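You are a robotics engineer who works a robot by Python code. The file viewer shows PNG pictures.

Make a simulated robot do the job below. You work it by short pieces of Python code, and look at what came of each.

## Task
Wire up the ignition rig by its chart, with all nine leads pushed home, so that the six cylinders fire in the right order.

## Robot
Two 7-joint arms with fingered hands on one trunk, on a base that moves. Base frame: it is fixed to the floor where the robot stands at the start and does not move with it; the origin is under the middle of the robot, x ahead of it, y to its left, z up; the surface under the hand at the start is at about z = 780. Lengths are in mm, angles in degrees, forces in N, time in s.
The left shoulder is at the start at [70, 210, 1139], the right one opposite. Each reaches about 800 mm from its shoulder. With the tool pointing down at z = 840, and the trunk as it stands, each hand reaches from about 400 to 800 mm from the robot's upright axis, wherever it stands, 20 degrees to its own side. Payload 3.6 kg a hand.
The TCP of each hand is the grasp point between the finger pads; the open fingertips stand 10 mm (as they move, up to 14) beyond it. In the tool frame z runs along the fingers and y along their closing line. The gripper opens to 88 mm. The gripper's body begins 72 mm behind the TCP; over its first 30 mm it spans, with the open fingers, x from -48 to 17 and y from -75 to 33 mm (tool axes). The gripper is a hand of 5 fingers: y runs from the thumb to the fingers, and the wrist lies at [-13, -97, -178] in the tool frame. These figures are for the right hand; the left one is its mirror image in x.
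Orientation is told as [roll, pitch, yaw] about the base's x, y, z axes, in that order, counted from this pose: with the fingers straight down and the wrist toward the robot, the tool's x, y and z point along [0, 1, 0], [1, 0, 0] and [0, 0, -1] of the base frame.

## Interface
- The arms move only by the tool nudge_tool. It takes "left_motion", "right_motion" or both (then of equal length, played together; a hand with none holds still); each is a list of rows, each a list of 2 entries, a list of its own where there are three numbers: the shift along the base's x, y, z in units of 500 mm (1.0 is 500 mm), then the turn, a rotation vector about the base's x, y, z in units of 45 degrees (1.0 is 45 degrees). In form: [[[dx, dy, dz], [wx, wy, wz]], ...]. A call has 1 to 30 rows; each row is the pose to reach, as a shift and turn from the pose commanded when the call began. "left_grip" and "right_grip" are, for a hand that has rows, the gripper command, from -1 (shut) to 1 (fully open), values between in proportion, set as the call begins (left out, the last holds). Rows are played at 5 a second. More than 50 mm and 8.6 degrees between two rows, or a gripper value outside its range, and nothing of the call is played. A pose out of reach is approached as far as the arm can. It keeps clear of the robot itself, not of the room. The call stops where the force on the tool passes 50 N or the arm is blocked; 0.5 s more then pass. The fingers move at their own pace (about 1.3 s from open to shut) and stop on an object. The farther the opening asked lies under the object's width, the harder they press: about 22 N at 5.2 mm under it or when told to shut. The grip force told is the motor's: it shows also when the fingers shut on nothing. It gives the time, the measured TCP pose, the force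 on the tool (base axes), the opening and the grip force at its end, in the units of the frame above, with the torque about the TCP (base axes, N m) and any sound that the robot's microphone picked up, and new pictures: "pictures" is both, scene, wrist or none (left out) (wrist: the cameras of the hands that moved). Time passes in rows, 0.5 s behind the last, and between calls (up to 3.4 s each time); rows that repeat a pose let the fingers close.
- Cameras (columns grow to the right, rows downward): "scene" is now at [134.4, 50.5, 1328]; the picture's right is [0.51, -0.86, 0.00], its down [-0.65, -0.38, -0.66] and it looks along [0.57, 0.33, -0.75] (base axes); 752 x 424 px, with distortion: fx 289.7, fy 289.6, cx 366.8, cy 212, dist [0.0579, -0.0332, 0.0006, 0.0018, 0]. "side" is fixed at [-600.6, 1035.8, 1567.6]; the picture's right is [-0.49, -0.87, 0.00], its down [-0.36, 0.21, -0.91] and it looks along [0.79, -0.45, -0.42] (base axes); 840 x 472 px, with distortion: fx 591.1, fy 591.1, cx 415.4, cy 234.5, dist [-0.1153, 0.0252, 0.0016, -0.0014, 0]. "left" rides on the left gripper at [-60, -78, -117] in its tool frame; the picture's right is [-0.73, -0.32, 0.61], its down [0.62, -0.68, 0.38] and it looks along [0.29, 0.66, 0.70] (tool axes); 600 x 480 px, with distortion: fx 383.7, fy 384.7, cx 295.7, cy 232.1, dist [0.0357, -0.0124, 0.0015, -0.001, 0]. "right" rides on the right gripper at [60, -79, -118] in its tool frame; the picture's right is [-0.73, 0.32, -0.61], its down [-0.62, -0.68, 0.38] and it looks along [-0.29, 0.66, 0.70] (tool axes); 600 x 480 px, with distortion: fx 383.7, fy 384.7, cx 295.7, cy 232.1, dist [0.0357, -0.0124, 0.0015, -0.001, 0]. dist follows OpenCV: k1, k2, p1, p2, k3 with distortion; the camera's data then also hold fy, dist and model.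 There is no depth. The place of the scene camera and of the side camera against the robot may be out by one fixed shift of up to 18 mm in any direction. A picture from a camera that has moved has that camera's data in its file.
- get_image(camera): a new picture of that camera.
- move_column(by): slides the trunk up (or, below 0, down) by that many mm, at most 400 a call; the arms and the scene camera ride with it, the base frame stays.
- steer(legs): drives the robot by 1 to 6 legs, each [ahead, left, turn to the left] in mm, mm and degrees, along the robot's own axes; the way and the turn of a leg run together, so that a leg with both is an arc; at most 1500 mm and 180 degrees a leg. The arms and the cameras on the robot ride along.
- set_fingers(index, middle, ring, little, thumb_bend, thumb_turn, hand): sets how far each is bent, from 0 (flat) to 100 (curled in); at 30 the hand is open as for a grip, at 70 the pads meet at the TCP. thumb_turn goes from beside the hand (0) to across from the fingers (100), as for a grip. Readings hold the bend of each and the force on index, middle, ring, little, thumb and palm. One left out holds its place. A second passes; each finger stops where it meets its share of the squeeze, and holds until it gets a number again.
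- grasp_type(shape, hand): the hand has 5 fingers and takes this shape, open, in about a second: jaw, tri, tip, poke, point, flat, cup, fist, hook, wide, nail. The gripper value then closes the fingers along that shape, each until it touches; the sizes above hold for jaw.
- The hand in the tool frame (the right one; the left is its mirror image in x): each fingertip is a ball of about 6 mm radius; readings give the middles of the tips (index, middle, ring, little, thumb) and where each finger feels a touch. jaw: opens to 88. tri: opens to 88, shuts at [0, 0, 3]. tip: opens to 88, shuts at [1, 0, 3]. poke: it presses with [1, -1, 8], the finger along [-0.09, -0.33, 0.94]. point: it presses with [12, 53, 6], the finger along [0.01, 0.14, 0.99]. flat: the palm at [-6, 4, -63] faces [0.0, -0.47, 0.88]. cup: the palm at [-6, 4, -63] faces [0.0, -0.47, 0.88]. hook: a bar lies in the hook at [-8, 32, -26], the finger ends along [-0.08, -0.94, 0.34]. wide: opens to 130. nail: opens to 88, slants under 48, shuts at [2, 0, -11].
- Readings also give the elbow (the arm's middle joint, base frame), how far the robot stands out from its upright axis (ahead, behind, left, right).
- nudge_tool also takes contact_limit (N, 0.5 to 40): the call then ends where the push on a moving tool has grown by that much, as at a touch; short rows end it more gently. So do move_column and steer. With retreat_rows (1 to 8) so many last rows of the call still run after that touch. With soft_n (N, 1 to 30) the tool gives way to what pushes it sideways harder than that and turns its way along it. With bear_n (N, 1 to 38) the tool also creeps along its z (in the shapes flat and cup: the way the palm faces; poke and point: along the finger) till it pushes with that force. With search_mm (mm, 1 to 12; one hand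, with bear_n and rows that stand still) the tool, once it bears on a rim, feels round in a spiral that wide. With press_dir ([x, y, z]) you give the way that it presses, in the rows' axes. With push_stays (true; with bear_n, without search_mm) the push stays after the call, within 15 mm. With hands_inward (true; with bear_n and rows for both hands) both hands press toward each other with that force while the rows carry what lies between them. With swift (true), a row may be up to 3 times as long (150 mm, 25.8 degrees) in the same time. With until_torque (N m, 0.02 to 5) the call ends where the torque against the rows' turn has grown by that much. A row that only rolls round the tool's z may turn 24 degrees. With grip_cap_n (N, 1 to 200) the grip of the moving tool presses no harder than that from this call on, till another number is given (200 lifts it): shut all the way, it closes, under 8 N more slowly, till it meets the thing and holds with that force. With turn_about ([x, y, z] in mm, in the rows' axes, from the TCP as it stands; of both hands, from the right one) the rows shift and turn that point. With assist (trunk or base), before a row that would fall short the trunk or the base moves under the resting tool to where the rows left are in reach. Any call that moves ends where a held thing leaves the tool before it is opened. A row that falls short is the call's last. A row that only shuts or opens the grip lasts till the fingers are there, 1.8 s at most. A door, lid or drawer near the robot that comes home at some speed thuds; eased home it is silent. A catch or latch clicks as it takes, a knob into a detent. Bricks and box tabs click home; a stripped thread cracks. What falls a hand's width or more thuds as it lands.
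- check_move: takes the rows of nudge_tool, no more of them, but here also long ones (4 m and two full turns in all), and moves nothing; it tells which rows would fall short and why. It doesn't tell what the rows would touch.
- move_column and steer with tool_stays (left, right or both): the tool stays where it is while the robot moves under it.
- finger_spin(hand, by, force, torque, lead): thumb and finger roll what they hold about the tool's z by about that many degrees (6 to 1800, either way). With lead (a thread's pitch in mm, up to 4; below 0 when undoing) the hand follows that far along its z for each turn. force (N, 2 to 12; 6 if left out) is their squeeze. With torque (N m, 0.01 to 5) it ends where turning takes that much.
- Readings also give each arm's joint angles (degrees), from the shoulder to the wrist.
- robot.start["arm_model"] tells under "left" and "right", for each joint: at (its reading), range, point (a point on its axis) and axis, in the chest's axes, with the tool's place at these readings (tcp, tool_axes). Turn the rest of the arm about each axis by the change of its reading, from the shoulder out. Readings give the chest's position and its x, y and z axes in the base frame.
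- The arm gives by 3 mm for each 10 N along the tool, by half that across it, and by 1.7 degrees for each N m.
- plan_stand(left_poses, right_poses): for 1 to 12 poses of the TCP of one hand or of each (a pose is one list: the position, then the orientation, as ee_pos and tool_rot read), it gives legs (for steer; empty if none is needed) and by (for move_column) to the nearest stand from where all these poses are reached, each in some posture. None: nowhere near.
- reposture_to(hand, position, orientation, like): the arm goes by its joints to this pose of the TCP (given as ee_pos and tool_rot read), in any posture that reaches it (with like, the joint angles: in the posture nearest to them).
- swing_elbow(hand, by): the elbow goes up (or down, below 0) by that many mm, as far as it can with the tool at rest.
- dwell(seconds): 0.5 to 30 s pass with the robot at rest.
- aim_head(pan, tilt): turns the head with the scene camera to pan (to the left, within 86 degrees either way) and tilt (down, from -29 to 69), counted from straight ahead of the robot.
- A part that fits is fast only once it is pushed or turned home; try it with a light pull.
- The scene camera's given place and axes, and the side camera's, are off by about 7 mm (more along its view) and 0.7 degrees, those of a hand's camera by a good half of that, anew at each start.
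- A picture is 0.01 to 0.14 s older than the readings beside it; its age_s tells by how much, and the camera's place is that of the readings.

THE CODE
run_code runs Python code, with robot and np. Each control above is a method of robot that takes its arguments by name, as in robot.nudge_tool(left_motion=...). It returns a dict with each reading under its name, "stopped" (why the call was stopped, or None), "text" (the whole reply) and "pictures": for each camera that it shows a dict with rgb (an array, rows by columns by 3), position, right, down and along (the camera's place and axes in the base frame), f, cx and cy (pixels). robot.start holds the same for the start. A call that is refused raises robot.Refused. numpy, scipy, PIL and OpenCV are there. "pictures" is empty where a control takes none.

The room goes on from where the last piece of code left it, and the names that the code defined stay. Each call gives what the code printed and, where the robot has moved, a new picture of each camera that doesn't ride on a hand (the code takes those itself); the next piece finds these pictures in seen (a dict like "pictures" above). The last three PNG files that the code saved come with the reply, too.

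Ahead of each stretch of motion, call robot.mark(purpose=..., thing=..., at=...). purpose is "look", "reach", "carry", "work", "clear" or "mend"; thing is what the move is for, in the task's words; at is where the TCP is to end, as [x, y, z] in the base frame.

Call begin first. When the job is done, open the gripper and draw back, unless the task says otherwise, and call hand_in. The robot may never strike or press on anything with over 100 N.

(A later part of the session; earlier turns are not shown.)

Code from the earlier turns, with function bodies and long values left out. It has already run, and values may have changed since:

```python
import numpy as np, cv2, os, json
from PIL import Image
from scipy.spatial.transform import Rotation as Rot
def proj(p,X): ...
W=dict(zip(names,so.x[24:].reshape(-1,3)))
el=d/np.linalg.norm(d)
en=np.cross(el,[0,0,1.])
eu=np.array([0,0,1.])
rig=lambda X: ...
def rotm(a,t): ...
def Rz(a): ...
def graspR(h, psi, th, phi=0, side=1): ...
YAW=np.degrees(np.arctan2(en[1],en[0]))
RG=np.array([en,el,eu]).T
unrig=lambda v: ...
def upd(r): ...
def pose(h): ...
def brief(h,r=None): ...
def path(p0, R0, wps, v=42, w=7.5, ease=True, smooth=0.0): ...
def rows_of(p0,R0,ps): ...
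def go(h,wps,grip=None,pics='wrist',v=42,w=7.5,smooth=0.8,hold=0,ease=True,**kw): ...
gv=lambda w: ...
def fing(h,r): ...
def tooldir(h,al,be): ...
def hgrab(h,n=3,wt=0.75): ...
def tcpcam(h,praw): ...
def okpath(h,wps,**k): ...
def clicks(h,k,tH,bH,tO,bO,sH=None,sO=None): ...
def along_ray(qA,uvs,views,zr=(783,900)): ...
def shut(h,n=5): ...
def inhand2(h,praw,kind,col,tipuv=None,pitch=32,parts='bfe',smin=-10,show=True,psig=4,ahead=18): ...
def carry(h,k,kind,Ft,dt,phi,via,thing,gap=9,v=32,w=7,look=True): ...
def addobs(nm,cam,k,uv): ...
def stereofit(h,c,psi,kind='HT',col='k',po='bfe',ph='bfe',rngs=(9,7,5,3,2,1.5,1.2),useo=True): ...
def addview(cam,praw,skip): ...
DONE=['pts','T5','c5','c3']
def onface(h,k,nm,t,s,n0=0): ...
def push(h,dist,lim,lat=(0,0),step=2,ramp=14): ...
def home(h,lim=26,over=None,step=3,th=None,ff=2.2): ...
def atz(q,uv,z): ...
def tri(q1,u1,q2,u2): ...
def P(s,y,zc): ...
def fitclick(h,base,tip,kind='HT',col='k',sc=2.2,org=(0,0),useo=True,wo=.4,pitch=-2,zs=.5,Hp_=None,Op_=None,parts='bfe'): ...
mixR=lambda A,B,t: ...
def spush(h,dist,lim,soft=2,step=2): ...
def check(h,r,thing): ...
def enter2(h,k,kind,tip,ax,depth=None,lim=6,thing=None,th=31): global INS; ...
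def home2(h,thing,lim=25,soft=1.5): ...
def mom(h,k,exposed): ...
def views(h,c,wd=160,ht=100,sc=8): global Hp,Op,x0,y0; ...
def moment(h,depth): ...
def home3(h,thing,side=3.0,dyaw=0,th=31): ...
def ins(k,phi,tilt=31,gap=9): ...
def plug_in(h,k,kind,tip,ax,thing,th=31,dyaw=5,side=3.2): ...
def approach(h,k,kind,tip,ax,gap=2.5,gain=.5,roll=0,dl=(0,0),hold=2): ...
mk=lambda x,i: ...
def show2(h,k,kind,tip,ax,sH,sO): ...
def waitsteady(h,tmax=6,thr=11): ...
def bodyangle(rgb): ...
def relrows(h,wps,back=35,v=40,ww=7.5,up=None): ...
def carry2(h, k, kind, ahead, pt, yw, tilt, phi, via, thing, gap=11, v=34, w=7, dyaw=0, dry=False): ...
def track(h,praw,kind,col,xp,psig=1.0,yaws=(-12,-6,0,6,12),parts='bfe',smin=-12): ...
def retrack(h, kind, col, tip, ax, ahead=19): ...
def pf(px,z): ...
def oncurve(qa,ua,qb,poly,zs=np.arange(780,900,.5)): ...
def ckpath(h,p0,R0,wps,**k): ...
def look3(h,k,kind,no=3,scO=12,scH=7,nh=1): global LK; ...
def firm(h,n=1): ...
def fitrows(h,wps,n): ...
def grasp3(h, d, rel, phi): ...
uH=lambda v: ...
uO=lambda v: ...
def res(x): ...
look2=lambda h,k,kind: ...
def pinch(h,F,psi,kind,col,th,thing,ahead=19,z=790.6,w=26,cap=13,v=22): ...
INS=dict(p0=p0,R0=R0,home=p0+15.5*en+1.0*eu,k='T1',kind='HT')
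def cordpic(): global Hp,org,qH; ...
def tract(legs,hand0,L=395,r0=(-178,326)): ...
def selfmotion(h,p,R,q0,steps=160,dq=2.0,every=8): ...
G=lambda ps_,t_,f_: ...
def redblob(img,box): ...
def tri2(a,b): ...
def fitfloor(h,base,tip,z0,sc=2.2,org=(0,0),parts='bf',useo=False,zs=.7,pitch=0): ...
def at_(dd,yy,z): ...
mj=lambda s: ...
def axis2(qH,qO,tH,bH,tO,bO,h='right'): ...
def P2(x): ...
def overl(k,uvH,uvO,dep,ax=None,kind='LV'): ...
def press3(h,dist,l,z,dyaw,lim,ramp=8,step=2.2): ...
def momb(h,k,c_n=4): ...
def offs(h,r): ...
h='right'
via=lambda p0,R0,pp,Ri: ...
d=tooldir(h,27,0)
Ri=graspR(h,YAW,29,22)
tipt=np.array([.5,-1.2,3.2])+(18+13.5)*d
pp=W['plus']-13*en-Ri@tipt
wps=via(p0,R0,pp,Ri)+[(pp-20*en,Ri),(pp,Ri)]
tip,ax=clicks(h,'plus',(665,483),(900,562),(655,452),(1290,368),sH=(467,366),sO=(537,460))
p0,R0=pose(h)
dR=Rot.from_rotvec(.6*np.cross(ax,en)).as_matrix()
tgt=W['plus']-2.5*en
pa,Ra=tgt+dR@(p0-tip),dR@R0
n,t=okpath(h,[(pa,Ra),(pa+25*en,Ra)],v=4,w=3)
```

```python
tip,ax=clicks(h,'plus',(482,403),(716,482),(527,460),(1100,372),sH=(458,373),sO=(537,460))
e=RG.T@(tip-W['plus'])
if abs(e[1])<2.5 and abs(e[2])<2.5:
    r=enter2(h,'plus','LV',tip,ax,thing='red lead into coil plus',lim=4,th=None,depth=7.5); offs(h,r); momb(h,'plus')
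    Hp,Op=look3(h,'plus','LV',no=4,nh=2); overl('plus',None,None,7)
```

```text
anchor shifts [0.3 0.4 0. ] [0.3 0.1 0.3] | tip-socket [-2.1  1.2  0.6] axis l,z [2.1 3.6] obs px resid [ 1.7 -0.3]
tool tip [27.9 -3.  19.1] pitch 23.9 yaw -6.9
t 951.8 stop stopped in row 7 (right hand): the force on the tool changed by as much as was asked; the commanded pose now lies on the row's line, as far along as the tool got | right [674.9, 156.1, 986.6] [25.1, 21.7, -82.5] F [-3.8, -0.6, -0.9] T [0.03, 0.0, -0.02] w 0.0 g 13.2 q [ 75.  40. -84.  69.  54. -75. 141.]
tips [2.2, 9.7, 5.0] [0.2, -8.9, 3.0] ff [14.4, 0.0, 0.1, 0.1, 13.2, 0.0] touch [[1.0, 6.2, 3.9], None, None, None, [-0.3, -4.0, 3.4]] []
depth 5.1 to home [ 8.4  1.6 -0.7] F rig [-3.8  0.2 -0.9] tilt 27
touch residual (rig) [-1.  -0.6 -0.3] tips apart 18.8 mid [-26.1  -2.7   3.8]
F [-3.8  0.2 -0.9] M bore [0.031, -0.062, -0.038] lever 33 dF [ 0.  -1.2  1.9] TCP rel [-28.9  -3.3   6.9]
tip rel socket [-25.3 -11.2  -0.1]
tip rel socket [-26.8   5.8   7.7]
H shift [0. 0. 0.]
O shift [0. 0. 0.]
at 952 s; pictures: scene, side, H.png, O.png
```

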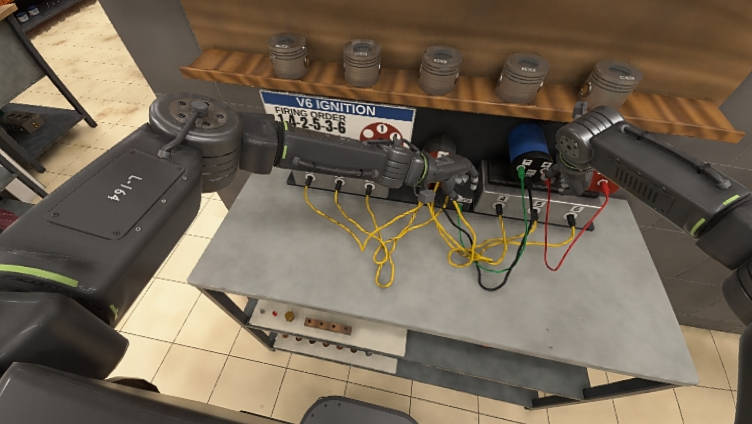

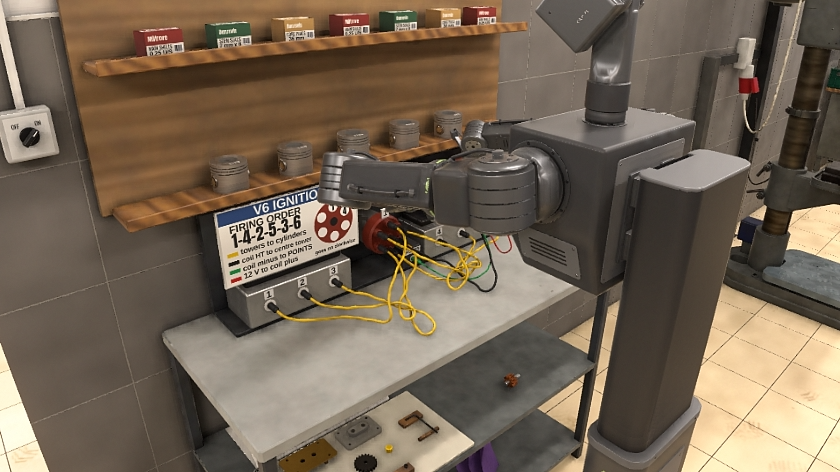

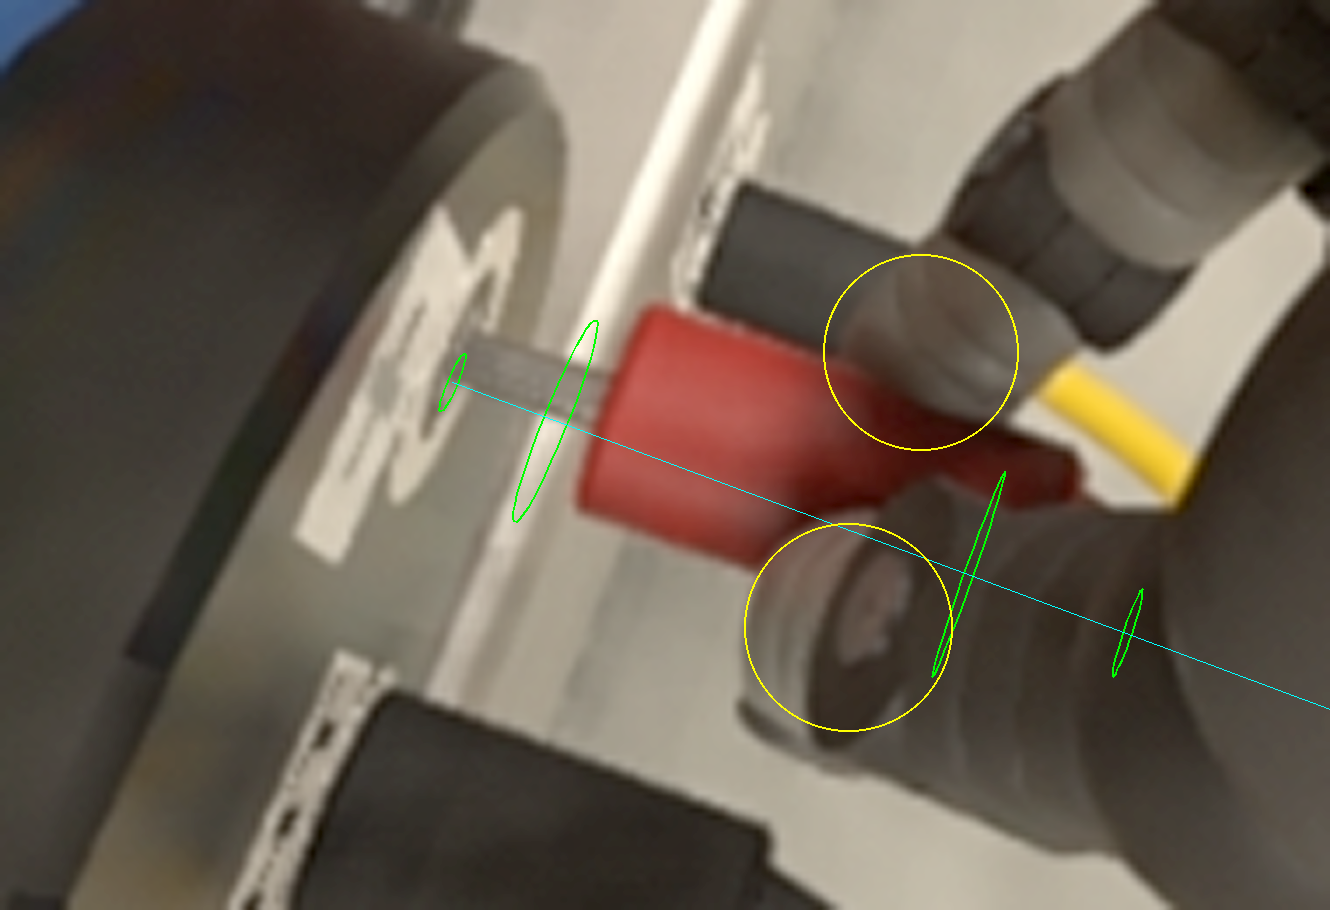

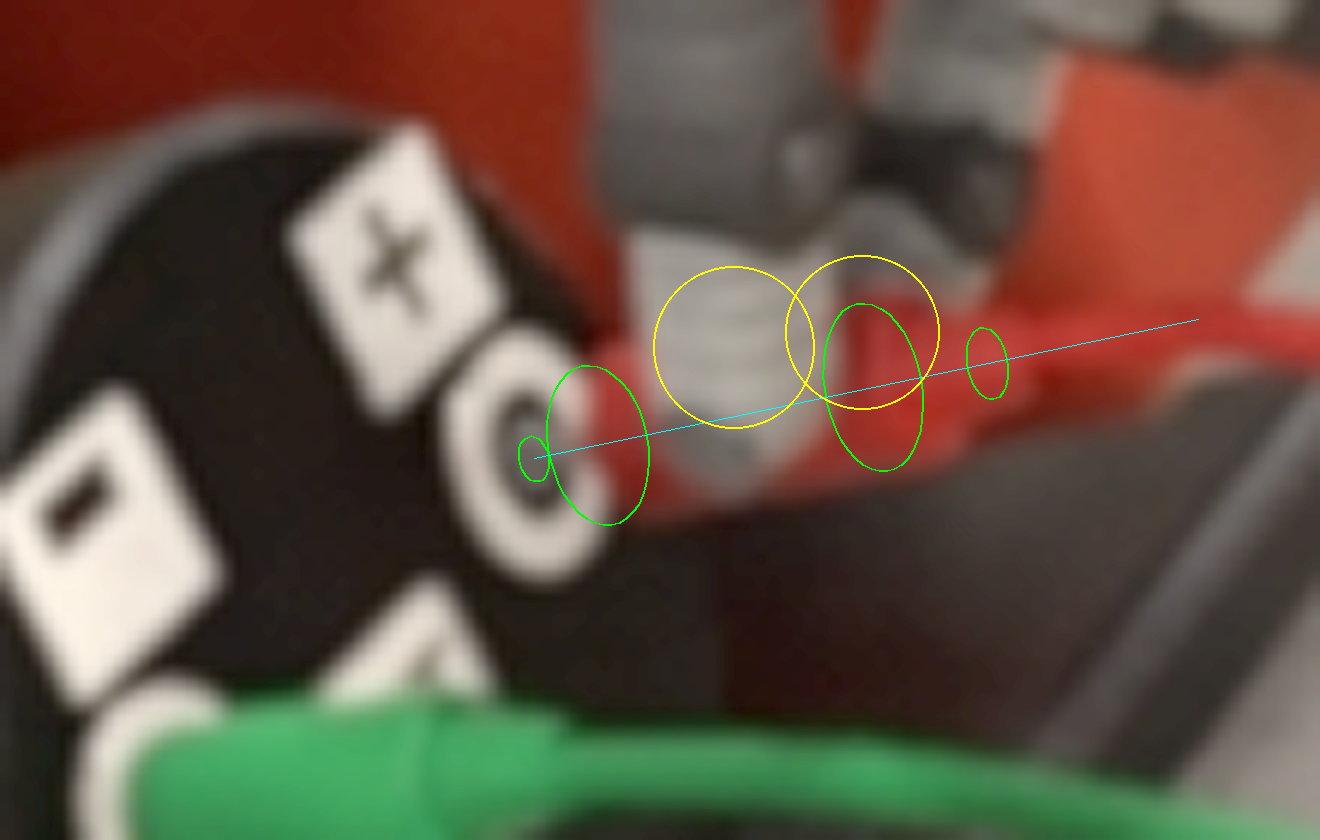

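```python
p0,R0=pose(h); INS['home']=p0+10*en+1.2*el-0.8*eu
ps=[(p0+RG@np.array(w_,float),R0) for w_ in ((0,1.0,-.8),(1.2,1.3,-1.0),(2.6,1.4,-1.1),(4,1.5,-1.2),(5.2,1.6,-1.3))]
r=upd(robot.nudge_tool(right_motion=rows_of(p0,R0,ps),contact_limit=6)); brief(h); fing(h,r); offs(h,r); moment(h,8); print(RG.T@(INS['home']-pose(h)[0]))
Hp,Op=look3(h,'plus','LV',no=4,nh=2); overl('plus',None,None,8)
```

```text
t 953.2 stop None | right [678.4, 158.7, 984.0] [25.0, 21.4, -82.6] F [-4.8, -3.3, -0.3] T [-0.03, 0.02, 0.03] w 0.0 g 17.3 q [ 74.  39. -84.  68.  54. -75. 140.]
tips [0.3, 8.8, 4.7] [0.2, -8.9, 3.0] ff [18.7, 0.1, 0.1, 0.1, 17.0, 0.0] touch [[0.5, 6.2, 3.9], None, None, None, [-0.3, -6.1, 3.1]] []
touch residual (rig) [-0.3 -0.2  0.2] tips apart 17.8 mid [-23.   -0.3   1.1]
  F rig [-5.4 -2.3 -0.3] M [-0.022, 0.008, 0.094] lever 29 dF [ 0.   3.2 -0.3]
[ 6.1 -0.6  1.8]
tip rel socket [-23.2  -8.3  -2.8]
tip rel socket [-22.8   7.7   5.1]
H shift [0. 0. 0.]
O shift [0. 0. 0.]
at 953 s; pictures: scene, side, H.png, O.png
```

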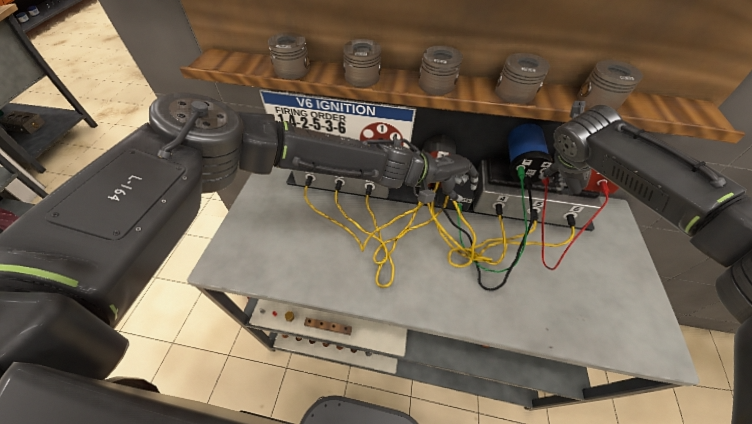

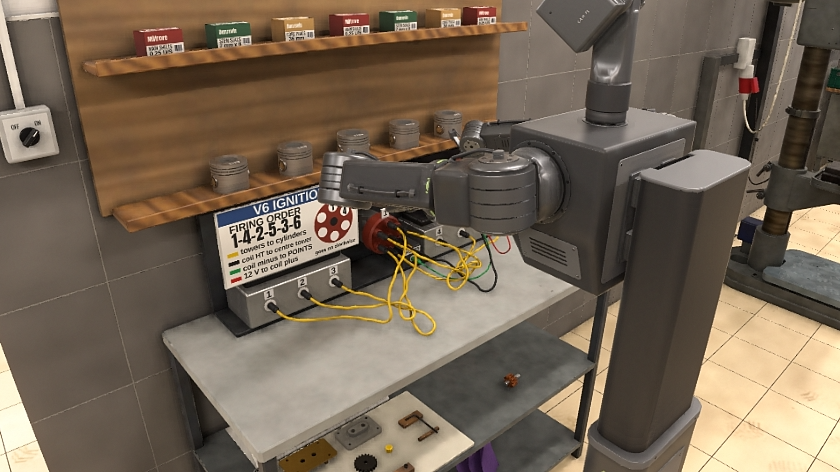

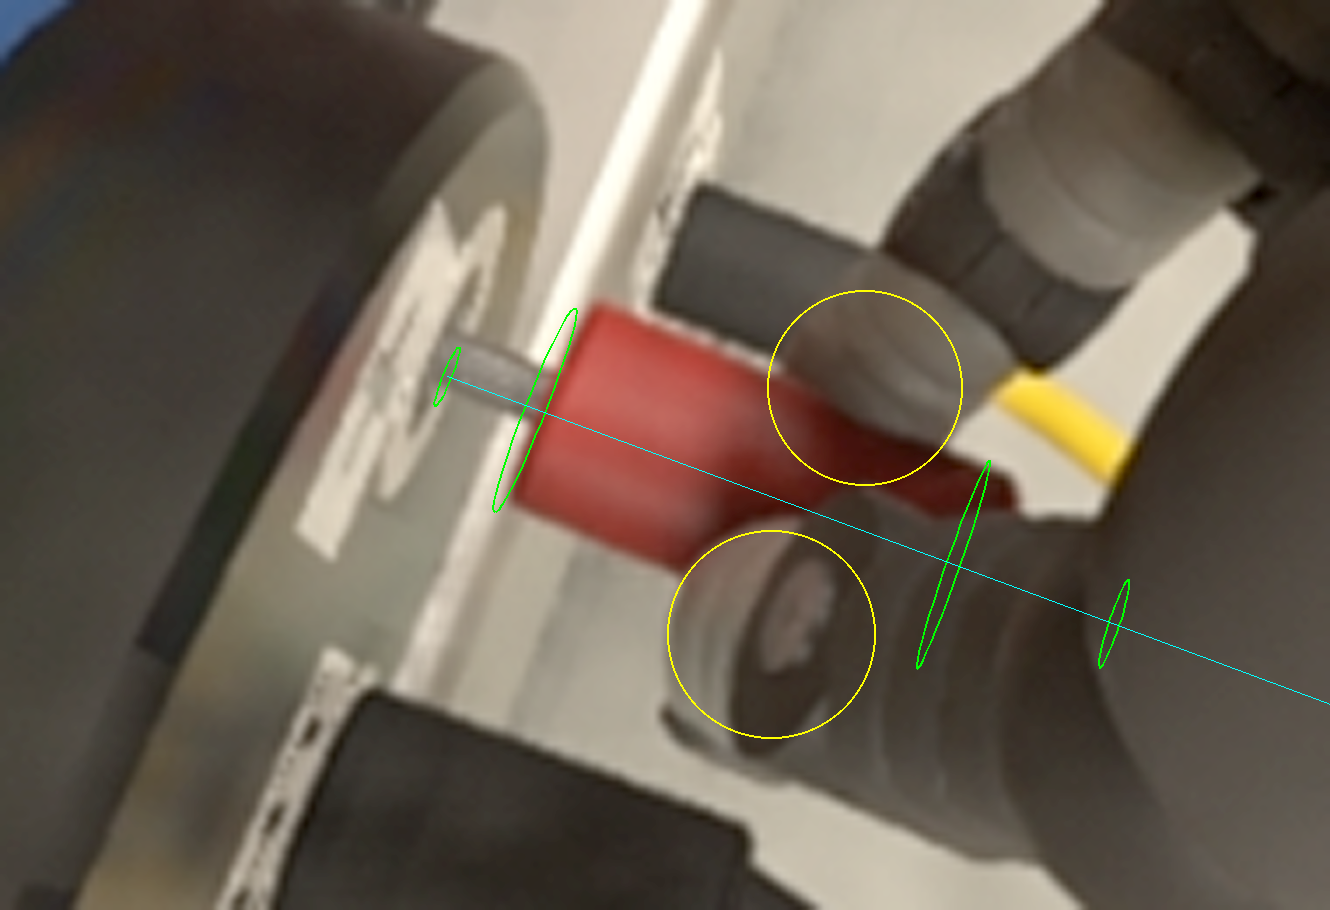

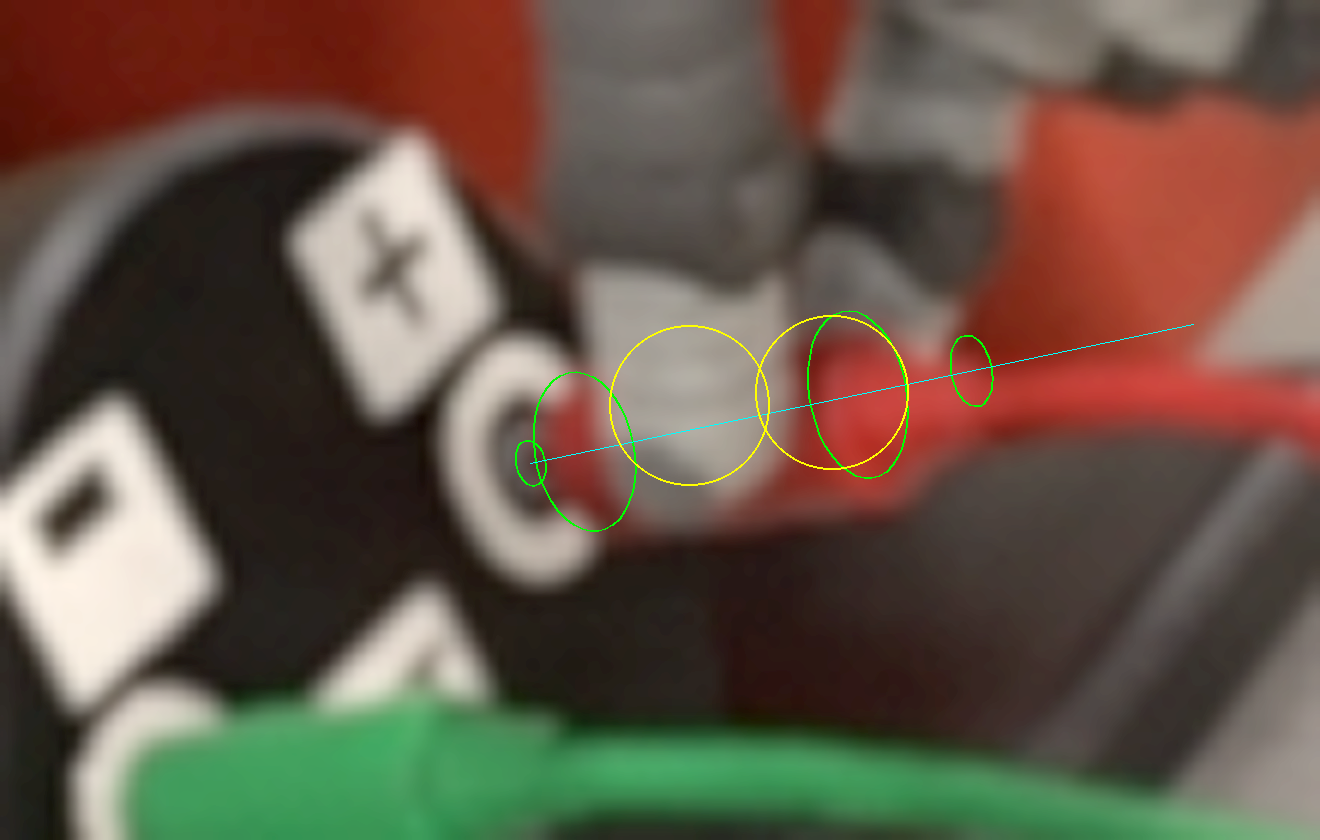

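```python
p0,R0=pose(h); m=np.array([0,0,3.]); INS['home']=p0+6.8*en-1.0*el+1.2*eu
robot.mark(purpose='work',thing='red lead home in coil plus',at=INS['home'].tolist())
yv=R0[:,1]-(R0[:,1]@en)*en; yv/=np.linalg.norm(yv); ps=[]
for t,l,z,f in ((-.5,-1.4,1.3,.3),(0.5,-1.7,1.5,.7),(3,-1.3,1.4,1),(6,-.7,1.1,1),(9.5,0,.8,1),(13,.6,.5,1),(16,1.0,.3,1)):
    R=rotm(np.cross(en,yv),np.radians(2*max(0,t)/16))@R0@rotm(np.array([0,1.,0]),np.radians(5*f))
    ps.append((p0+R0@m-R@m+RG@np.array([t,l,z]),R))
r=upd(robot.nudge_tool(right_motion=rows_of(p0,R0,ps),right_grip=-1,grip_cap_n=200,contact_limit=22)); brief(h); fing(h,r); print('HEARD',r.get('heard')); offs(h,r); moment(h,10)
r=check(h,r,'red lead at coil plus')
Hp,Op=look3(h,'plus','LV',no=4,nh=2); overl('plus',None,None,8)
```

```text
t 955.4 stop None | right [687.9, 161.4, 985.6] [29.0, 21.6, -85.3] F [-15.8, -7.7, 2.0] T [-0.04, 0.09, -0.08] w 0.0 g 22.2 q [ 74.  37. -84.  65.  51. -74. 145.]
tips [-0.3, 10.4, 3.9] [-4.1, -7.4, 1.5] ff [25.5, 0.0, 0.0, 0.1, 23.2, 0.0] touch [[-0.3, 6.8, 4.1], None, None, None, [-4.3, -3.6, 1.9]] [('heard', 'snap')]
HEARD snap
touch residual (rig) [ 0.1  0.  -0.3] tips apart 18.4 mid [-15.7  -0.7   2.1]
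  F rig [-17.   -4.4   2. ] M [-0.004, 0.077, 0.026] lever 22 dF [ 0.   1.2 -3.6]
t 956.8 stop None | right [685.7, 162.4, 984.2] [29.4, 21.8, -84.9] F [6.2, -4.2, 2.3] T [-0.06, -0.04, -0.02] w 0.0 g 21.9 q [ 74.  39. -84.  69.  50. -74. 147.]
tips [1.5, 9.6, 3.6] [-2.6, -9.2, 2.6] ff [26.2, 0.0, 0.0, 0.0, 22.4, 0.0] touch [[-0.1, 6.7, 4.8], None, None, None, [-3.4, -4.6, 3.2]] []
moved [-2.   1.4 -1.4] F rig [ 5.2 -5.4  2.3]
tip rel socket [-14.9  -7.6  -1.3]
tip rel socket [-16.9  10.6   4.6]
H shift [0. 0. 0.]
O shift [0. 0. 0.]
at 957 s; pictures: scene, side, a.png, H.png, O.png
```

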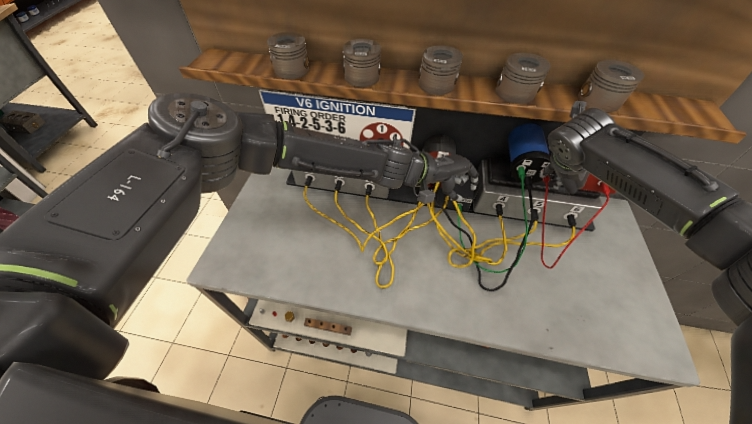

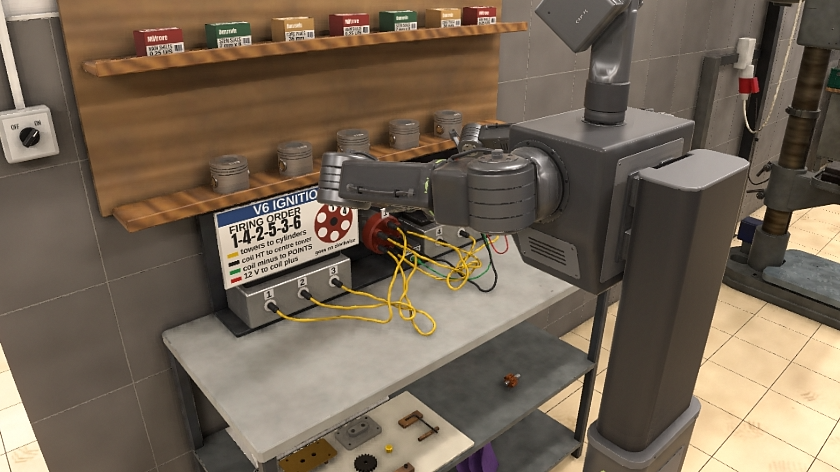

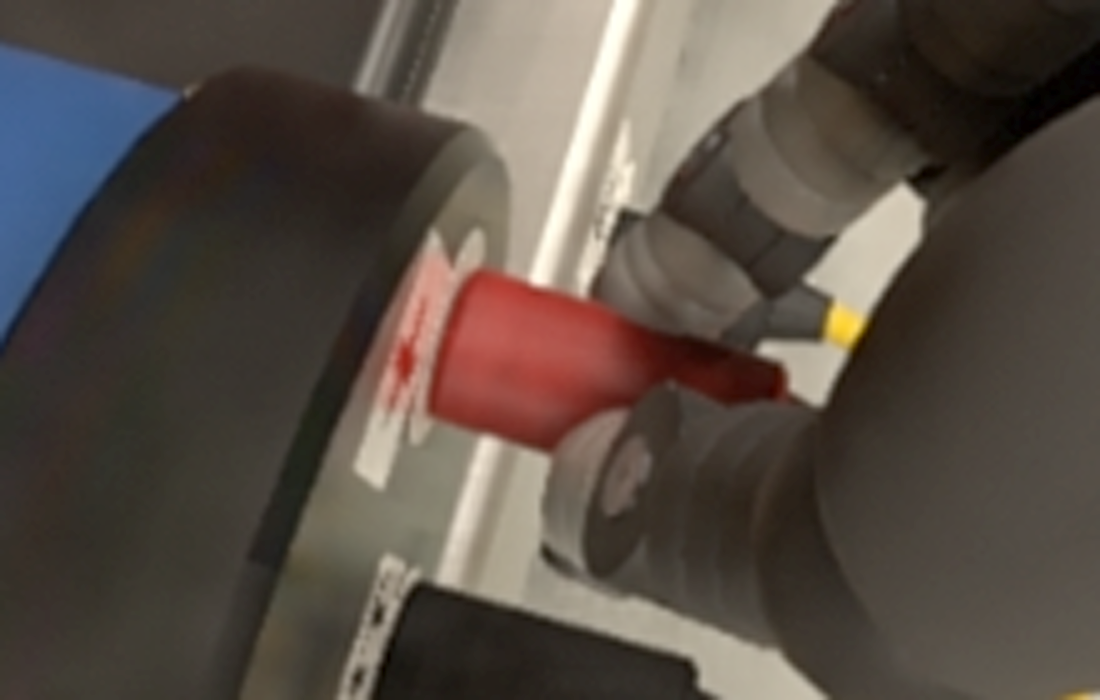

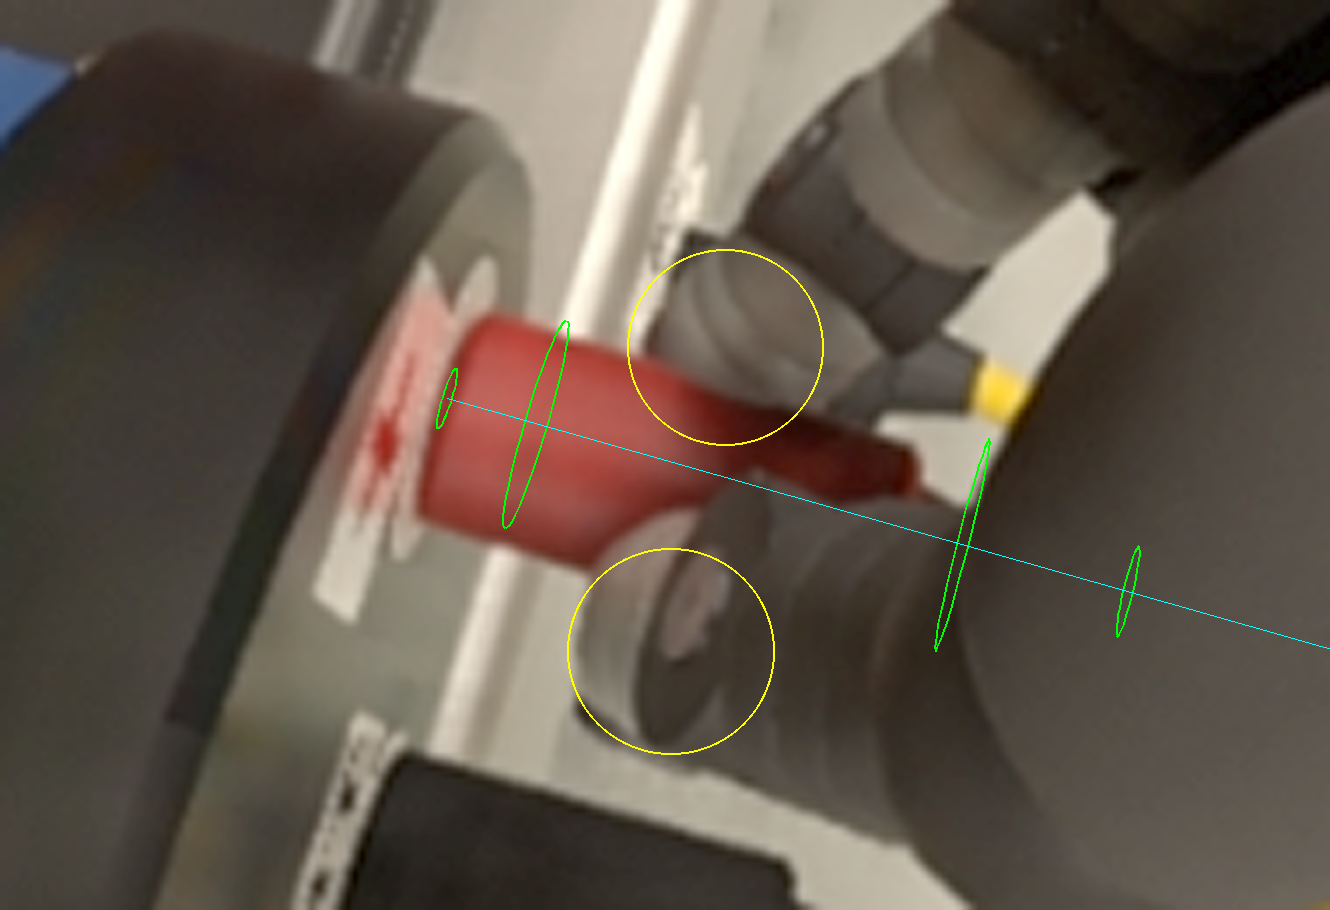

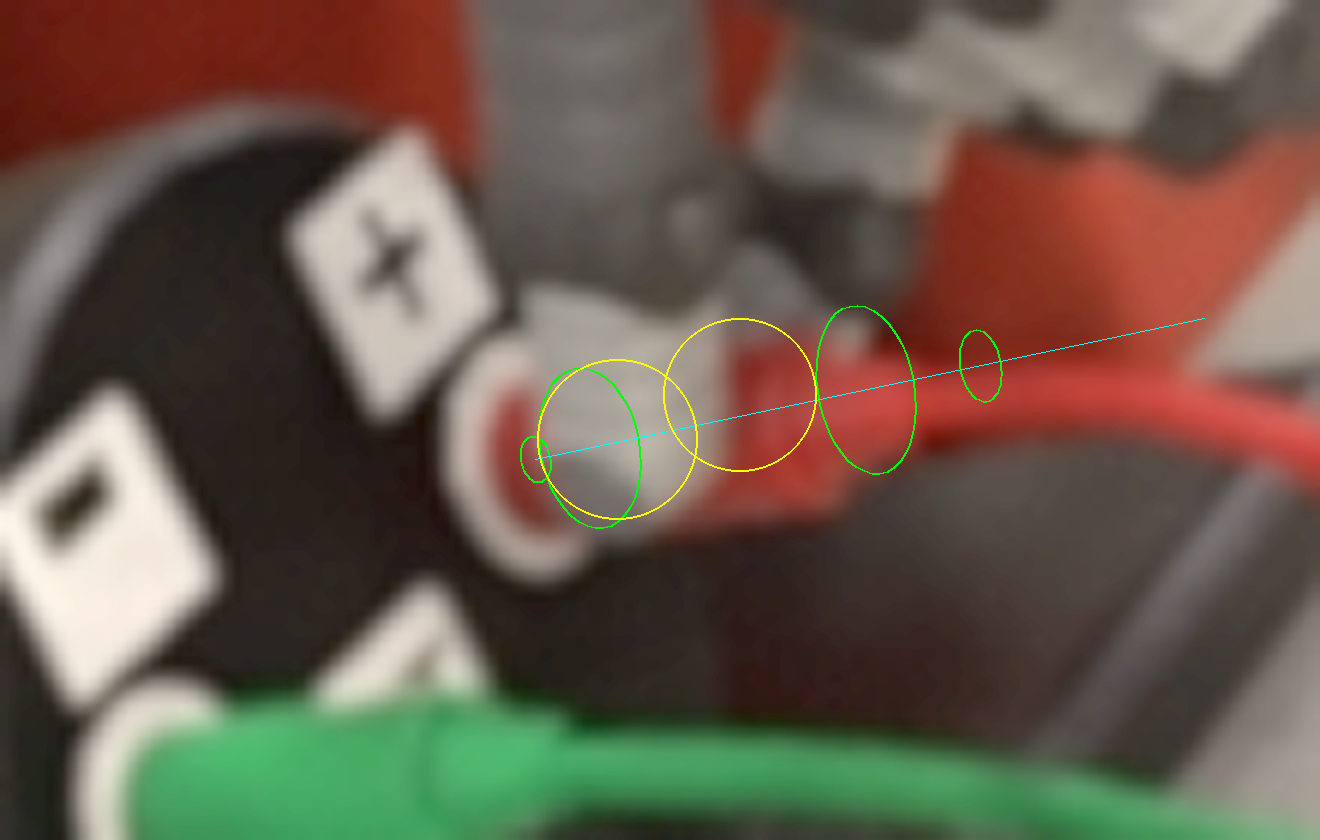

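```python
DONE.append('plus')
def camfor(hh,p,R):
    P_=hgrab(hh,1); q0=tcpcam(hh,P_); p0,R0=pose(hh); dR=R@R0.T; q=dict(q0)
    q['position']=p+dR@(q0['position']-p0)
    for k in ('right','down','along'): q[k]=dR@np.array(q0[k])
    return q
keys=['c1','c2','c3','T1','T2','T3','T4','T5','T6','TC','pts','c4','c5','c6','minus','plus','HT','V12']
for pr,Rr in ((unrig([-260,-290,1040]),G(0,55,20)),(unrig([-270,-260,1030]),G(0,65,30)),(unrig([-270,-260,1030]),G(-10,65,25))):
    q=camfor('right',pr,Rr); print('R cam',rig(q['position']),{k:tuple(proj(q,W[k])[0].round().astype(int)) for k in ('TC','pts','c4','c6','minus','V12')})
pl,Rl=pose('left')
for off,yaw in (((-150,260,30),20),((-170,300,30),25),((-170,330,20),15)):
    q=camfor('left',pl+RG@np.array(off,float),Rz(yaw)@Rl); print('L cam',rig(q['position']),{k:tuple(proj(q,W[k])[0].round().astype(int)) for k in ('c1','c3','TC','pts','c4','minus')})
print({k:np.round(rig(W[k])[1:]).tolist() for k in keys})
```

```text
R cam [-325.8 -258.3 1179.2] {'TC': (np.int64(-109), np.int64(751)), 'pts': (np.int64(56), np.int64(572)), 'c4': (np.int64(87), np.int64(448)), 'c6': (np.int64(157), np.int64(274)), 'minus': (np.int64(-80), np.int64(451)), 'V12': (np.int64(64), np.int64(220))}
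R cam [-355.6 -246.3 1161.1] {'TC': (np.int64(47), np.int64(655)), 'pts': (np.int64(155), np.int64(506)), 'c4': (np.int64(158), np.int64(403)), 'c6': (np.int64(186), np.int64(243)), 'minus': (np.int64(13), np.int64(418)), 'V12': (np.int64(86), np.int64(207))}
R cam [-350.  -220.5 1159.4] {'TC': (np.int64(29), np.int64(810)), 'pts': (np.int64(150), np.int64(603)), 'c4': (np.int64(149), np.int64(475)), 'c6': (np.int64(172), np.int64(297)), 'minus': (np.int64(-14), np.int64(503)), 'V12': (np.int64(67), np.int64(264))}
L cam [-396.8  252.4 1118.4] {'c1': (np.int64(140), np.int64(452)), 'c3': (np.int64(271), np.int64(336)), 'TC': (np.int64(351), np.int64(210)), 'pts': (np.int64(410), np.int64(230)), 'c4': (np.int64(447), np.int64(182)), 'minus': (np.int64(419), np.int64(95))}
L cam [-419.9  280.9 1118.4] {'c1': (np.int64(186), np.int64(393)), 'c3': (np.int64(304), np.int64(299)), 'TC': (np.int64(385), np.int64(185)), 'pts': (np.int64(442), np.int64(207)), 'c4': (np.int64(481), np.int64(161)), 'minus': (np.int64(457), np.int64(73))}
L cam [-412.7  333.6 1108.4] {'c1': (np.int64(170), np.int64(408)), 'c3': (np.int64(284), np.int64(300)), 'TC': (np.int64(350), np.int64(185)), 'pts': (np.int64(401), np.int64(205)), 'c4': (np.int64(431), np.int64(162)), 'minus': (np.int64(405), np.int64(83))}
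{'c1': [360.0, 838.0], 'c2': [270.0, 838.0], 'c3': [180.0, 838.0], 'T1': [-0.0, 943.0], 'T2': [-33.0, 886.0], 'T3': [33.0, 886.0], 'T4': [-33.0, 924.0], 'T5': [0.0, 867.0], 'T6': [33.0, 924.0], 'TC': [0.0, 905.0], 'pts': [-80.0, 816.0], 'c4': [-180.0, 838.0], 'c5': [-270.0, 838.0], 'c6': [-360.0, 838.0], 'minus': [-179.0, 980.0], 'plus': [-231.0, 980.0], 'HT': [-205.0, 952.0], 'V12': [-360.0, 968.0]}
at 957 s; pictures: none, as the robot has not moved
```

```python
pr,Rr=unrig([-285,-330,1020]),G(35,65,20)
q=camfor('right',pr,Rr); print('R cam',rig(q['position']),{k:tuple(int(v) for v in proj(q,W[k])[0]) for k in ('T1','TC','T5','pts','c4','c6','minus','V12')})
plF,RlF=pl+RG@np.array([-170,330,20.]),Rz(20)@Rl
p0,R0=pose(h); d=-R0[:,2]*32-8*en
ps=[(p0,R0)]*2+[(p0+d*.2,R0)]+path(p0+d*.2,R0,[(p0+d,R0),(unrig([-130,-275,1035]),G(8,42,22)),(pr,Rr)],v=34,w=6.5,smooth=.7)
rowsR=rows_of(p0,R0,ps); rowsL=fitrows('left',[(pl+RG@np.array([-80,90,20.]),Rz(5)@Rl),(plF,RlF)],len(rowsR))
print(len(rowsR),robot.check_move(right_motion=rowsR,left_motion=rowsL)['text'][:200])
```

```text
R cam [-375.9 -349.4 1146.8] {'T1': (-71, 435), 'TC': (-27, 437), 'T5': (11, 439), 'pts': (99, 387), 'c4': (140, 317), 'c6': (236, 203), 'minus': (18, 275), 'V12': (157, 136)}
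13 every row is in reach
left fingertips at the last pose, as now bent (base frame): [[334.0, 604.0, 1024.0], [303.0, 634.0, 1049.0], [305.0, 649.0, 1049.0], [305.0, 659.0, 1051.0], [301.0, 613.0, 1010.0
at 957 s; pictures: scene, side
```

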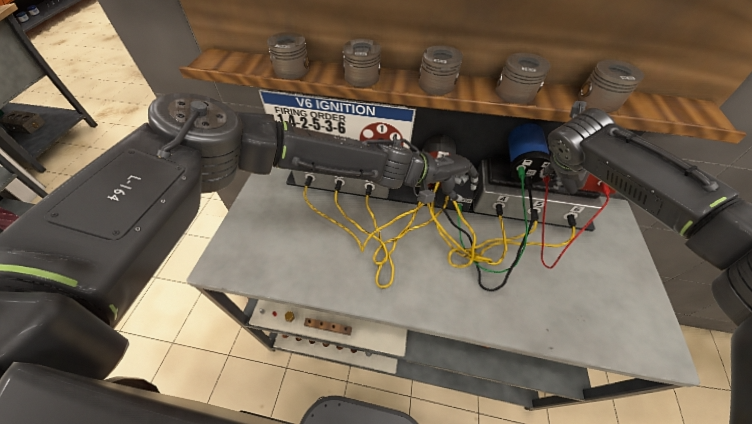

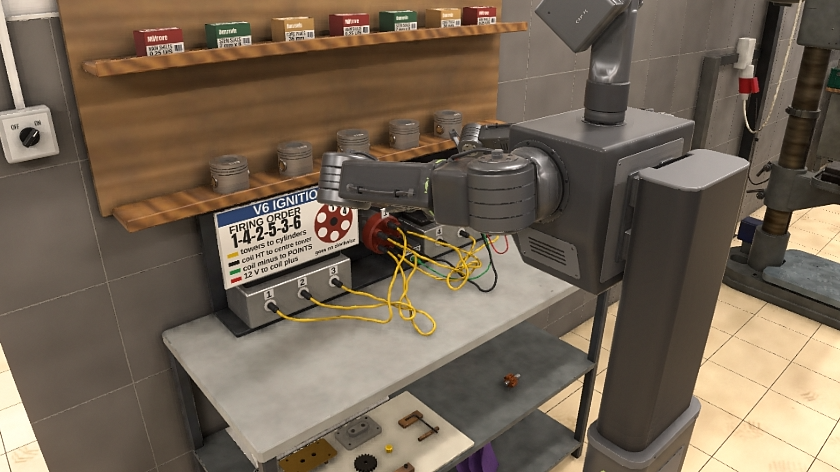

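```python
best=None
for ps_ in (35,45,55):
    for th in (65,75):
        for ph in (20,35):
            Rr=G(ps_,th,ph); q=camfor('right',pr,Rr); uv={k:proj(q,W[k])[0] for k in ('T1','TC','minus','V12','c6','c4')}
            print(ps_,th,ph,{k:tuple(int(x) for x in v) for k,v in uv.items()})
Rr=G(45,72,35)
p0,R0=pose(h); d=-R0[:,2]*32-8*en
ps=[(p0,R0)]*2+[(p0+d*.2,R0)]+path(p0+d*.2,R0,[(p0+d,R0),(unrig([-130,-275,1035]),G(10,42,25)),(pr,Rr)],v=30,w=6.0,smooth=.7)
rowsR=rows_of(p0,R0,ps); rowsL=fitrows('left',[(pl+RG@np.array([-80,90,20.]),Rz(5)@Rl),(plF,RlF)],len(rowsR))
t=robot.check_move(right_motion=rowsR,left_motion=rowsL)['text']; print(len(rowsR),t[:60])
if t.startswith('every'):
    robot.mark(purpose='clear',thing='ignition rig',at=pr.tolist())
    r=upd(robot.nudge_tool(right_motion=rowsR,left_motion=rowsL,right_grip=gv(30))); brief(h); brief('left'); print(r.get('heard'))
    for hh,nm in (('right','a.png'),('left','b.png')):
        P_=hgrab(hh,4); Image.fromarray(P_['rgb'].astype(np.uint8)).resize((1350,1080),Image.LANCZOS).save(nm)
```

```text
35 65 20 {'T1': (-71, 435), 'TC': (-27, 437), 'minus': (18, 275), 'V12': (157, 136), 'c6': (236, 203), 'c4': (140, 317)}
35 65 35 {'T1': (-28, 411), 'TC': (12, 404), 'minus': (10, 261), 'V12': (117, 93), 'c6': (216, 149), 'c4': (142, 276)}
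35 75 20 {'T1': (3, 470), 'TC': (41, 470), 'minus': (68, 311), 'V12': (180, 167), 'c6': (263, 222), 'c4': (183, 344)}
35 75 35 {'T1': (38, 445), 'TC': (75, 437), 'minus': (59, 299), 'V12': (138, 133), 'c6': (238, 174), 'c4': (182, 304)}
45 65 20 {'T1': (-33, 354), 'TC': (4, 361), 'minus': (52, 221), 'V12': (194, 100), 'c6': (265, 175), 'c4': (161, 274)}
45 65 35 {'T1': (-17, 335), 'TC': (21, 334), 'minus': (29, 201), 'V12': (149, 46), 'c6': (242, 116), 'c4': (154, 232)}
45 75 20 {'T1': (31, 391), 'TC': (65, 395), 'minus': (94, 259), 'V12': (209, 129), 'c6': (288, 192), 'c4': (200, 300)}
45 75 35 {'T1': (44, 372), 'TC': (78, 369), 'minus': (71, 243), 'V12': (162, 86), 'c6': (259, 138), 'c4': (189, 260)}
55 65 20 {'T1': (3, 285), 'TC': (36, 296), 'minus': (87, 174), 'V12': (233, 68), 'c6': (298, 151), 'c4': (186, 236)}
55 65 35 {'T1': (-1, 266), 'TC': (34, 270), 'minus': (51, 145), 'V12': (186, 1), 'c6': (273, 84), 'c4': (171, 190)}
55 75 20 {'T1': (59, 324), 'TC': (89, 332), 'minus': (121, 212), 'V12': (242, 93), 'c6': (317, 164), 'c4': (219, 261)}
55 75 35 {'T1': (53, 306), 'TC': (86, 307), 'minus': (87, 189), 'V12': (190, 39), 'c6': (284, 104), 'c4': (201, 218)}
15 every row is in reach
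left fingertips at the last pose, as n
t 962.0 stop None | right [441.6, 10.4, 1019.8] [71.7, 34.6, -33.6] F [-0.5, -0.6, 0.5] T [0.03, 0.02, 0.0] w 32.3 g 0.0 q [ 47. 104. -90. 114.  47.  11. 141.]
t 962.0 stop None | left [316.6, 608.5, 1019.3] [-20.0, -25.1, -13.7] F [-0.1, 0.2, -0.8] T [-0.01, 0.0, -0.01] w 26.0 g 0.1 q [ 53.  88. -88. 132. -16.  -7. 103.]
None
at 962 s; pictures: scene, side, a.png, b.png
```

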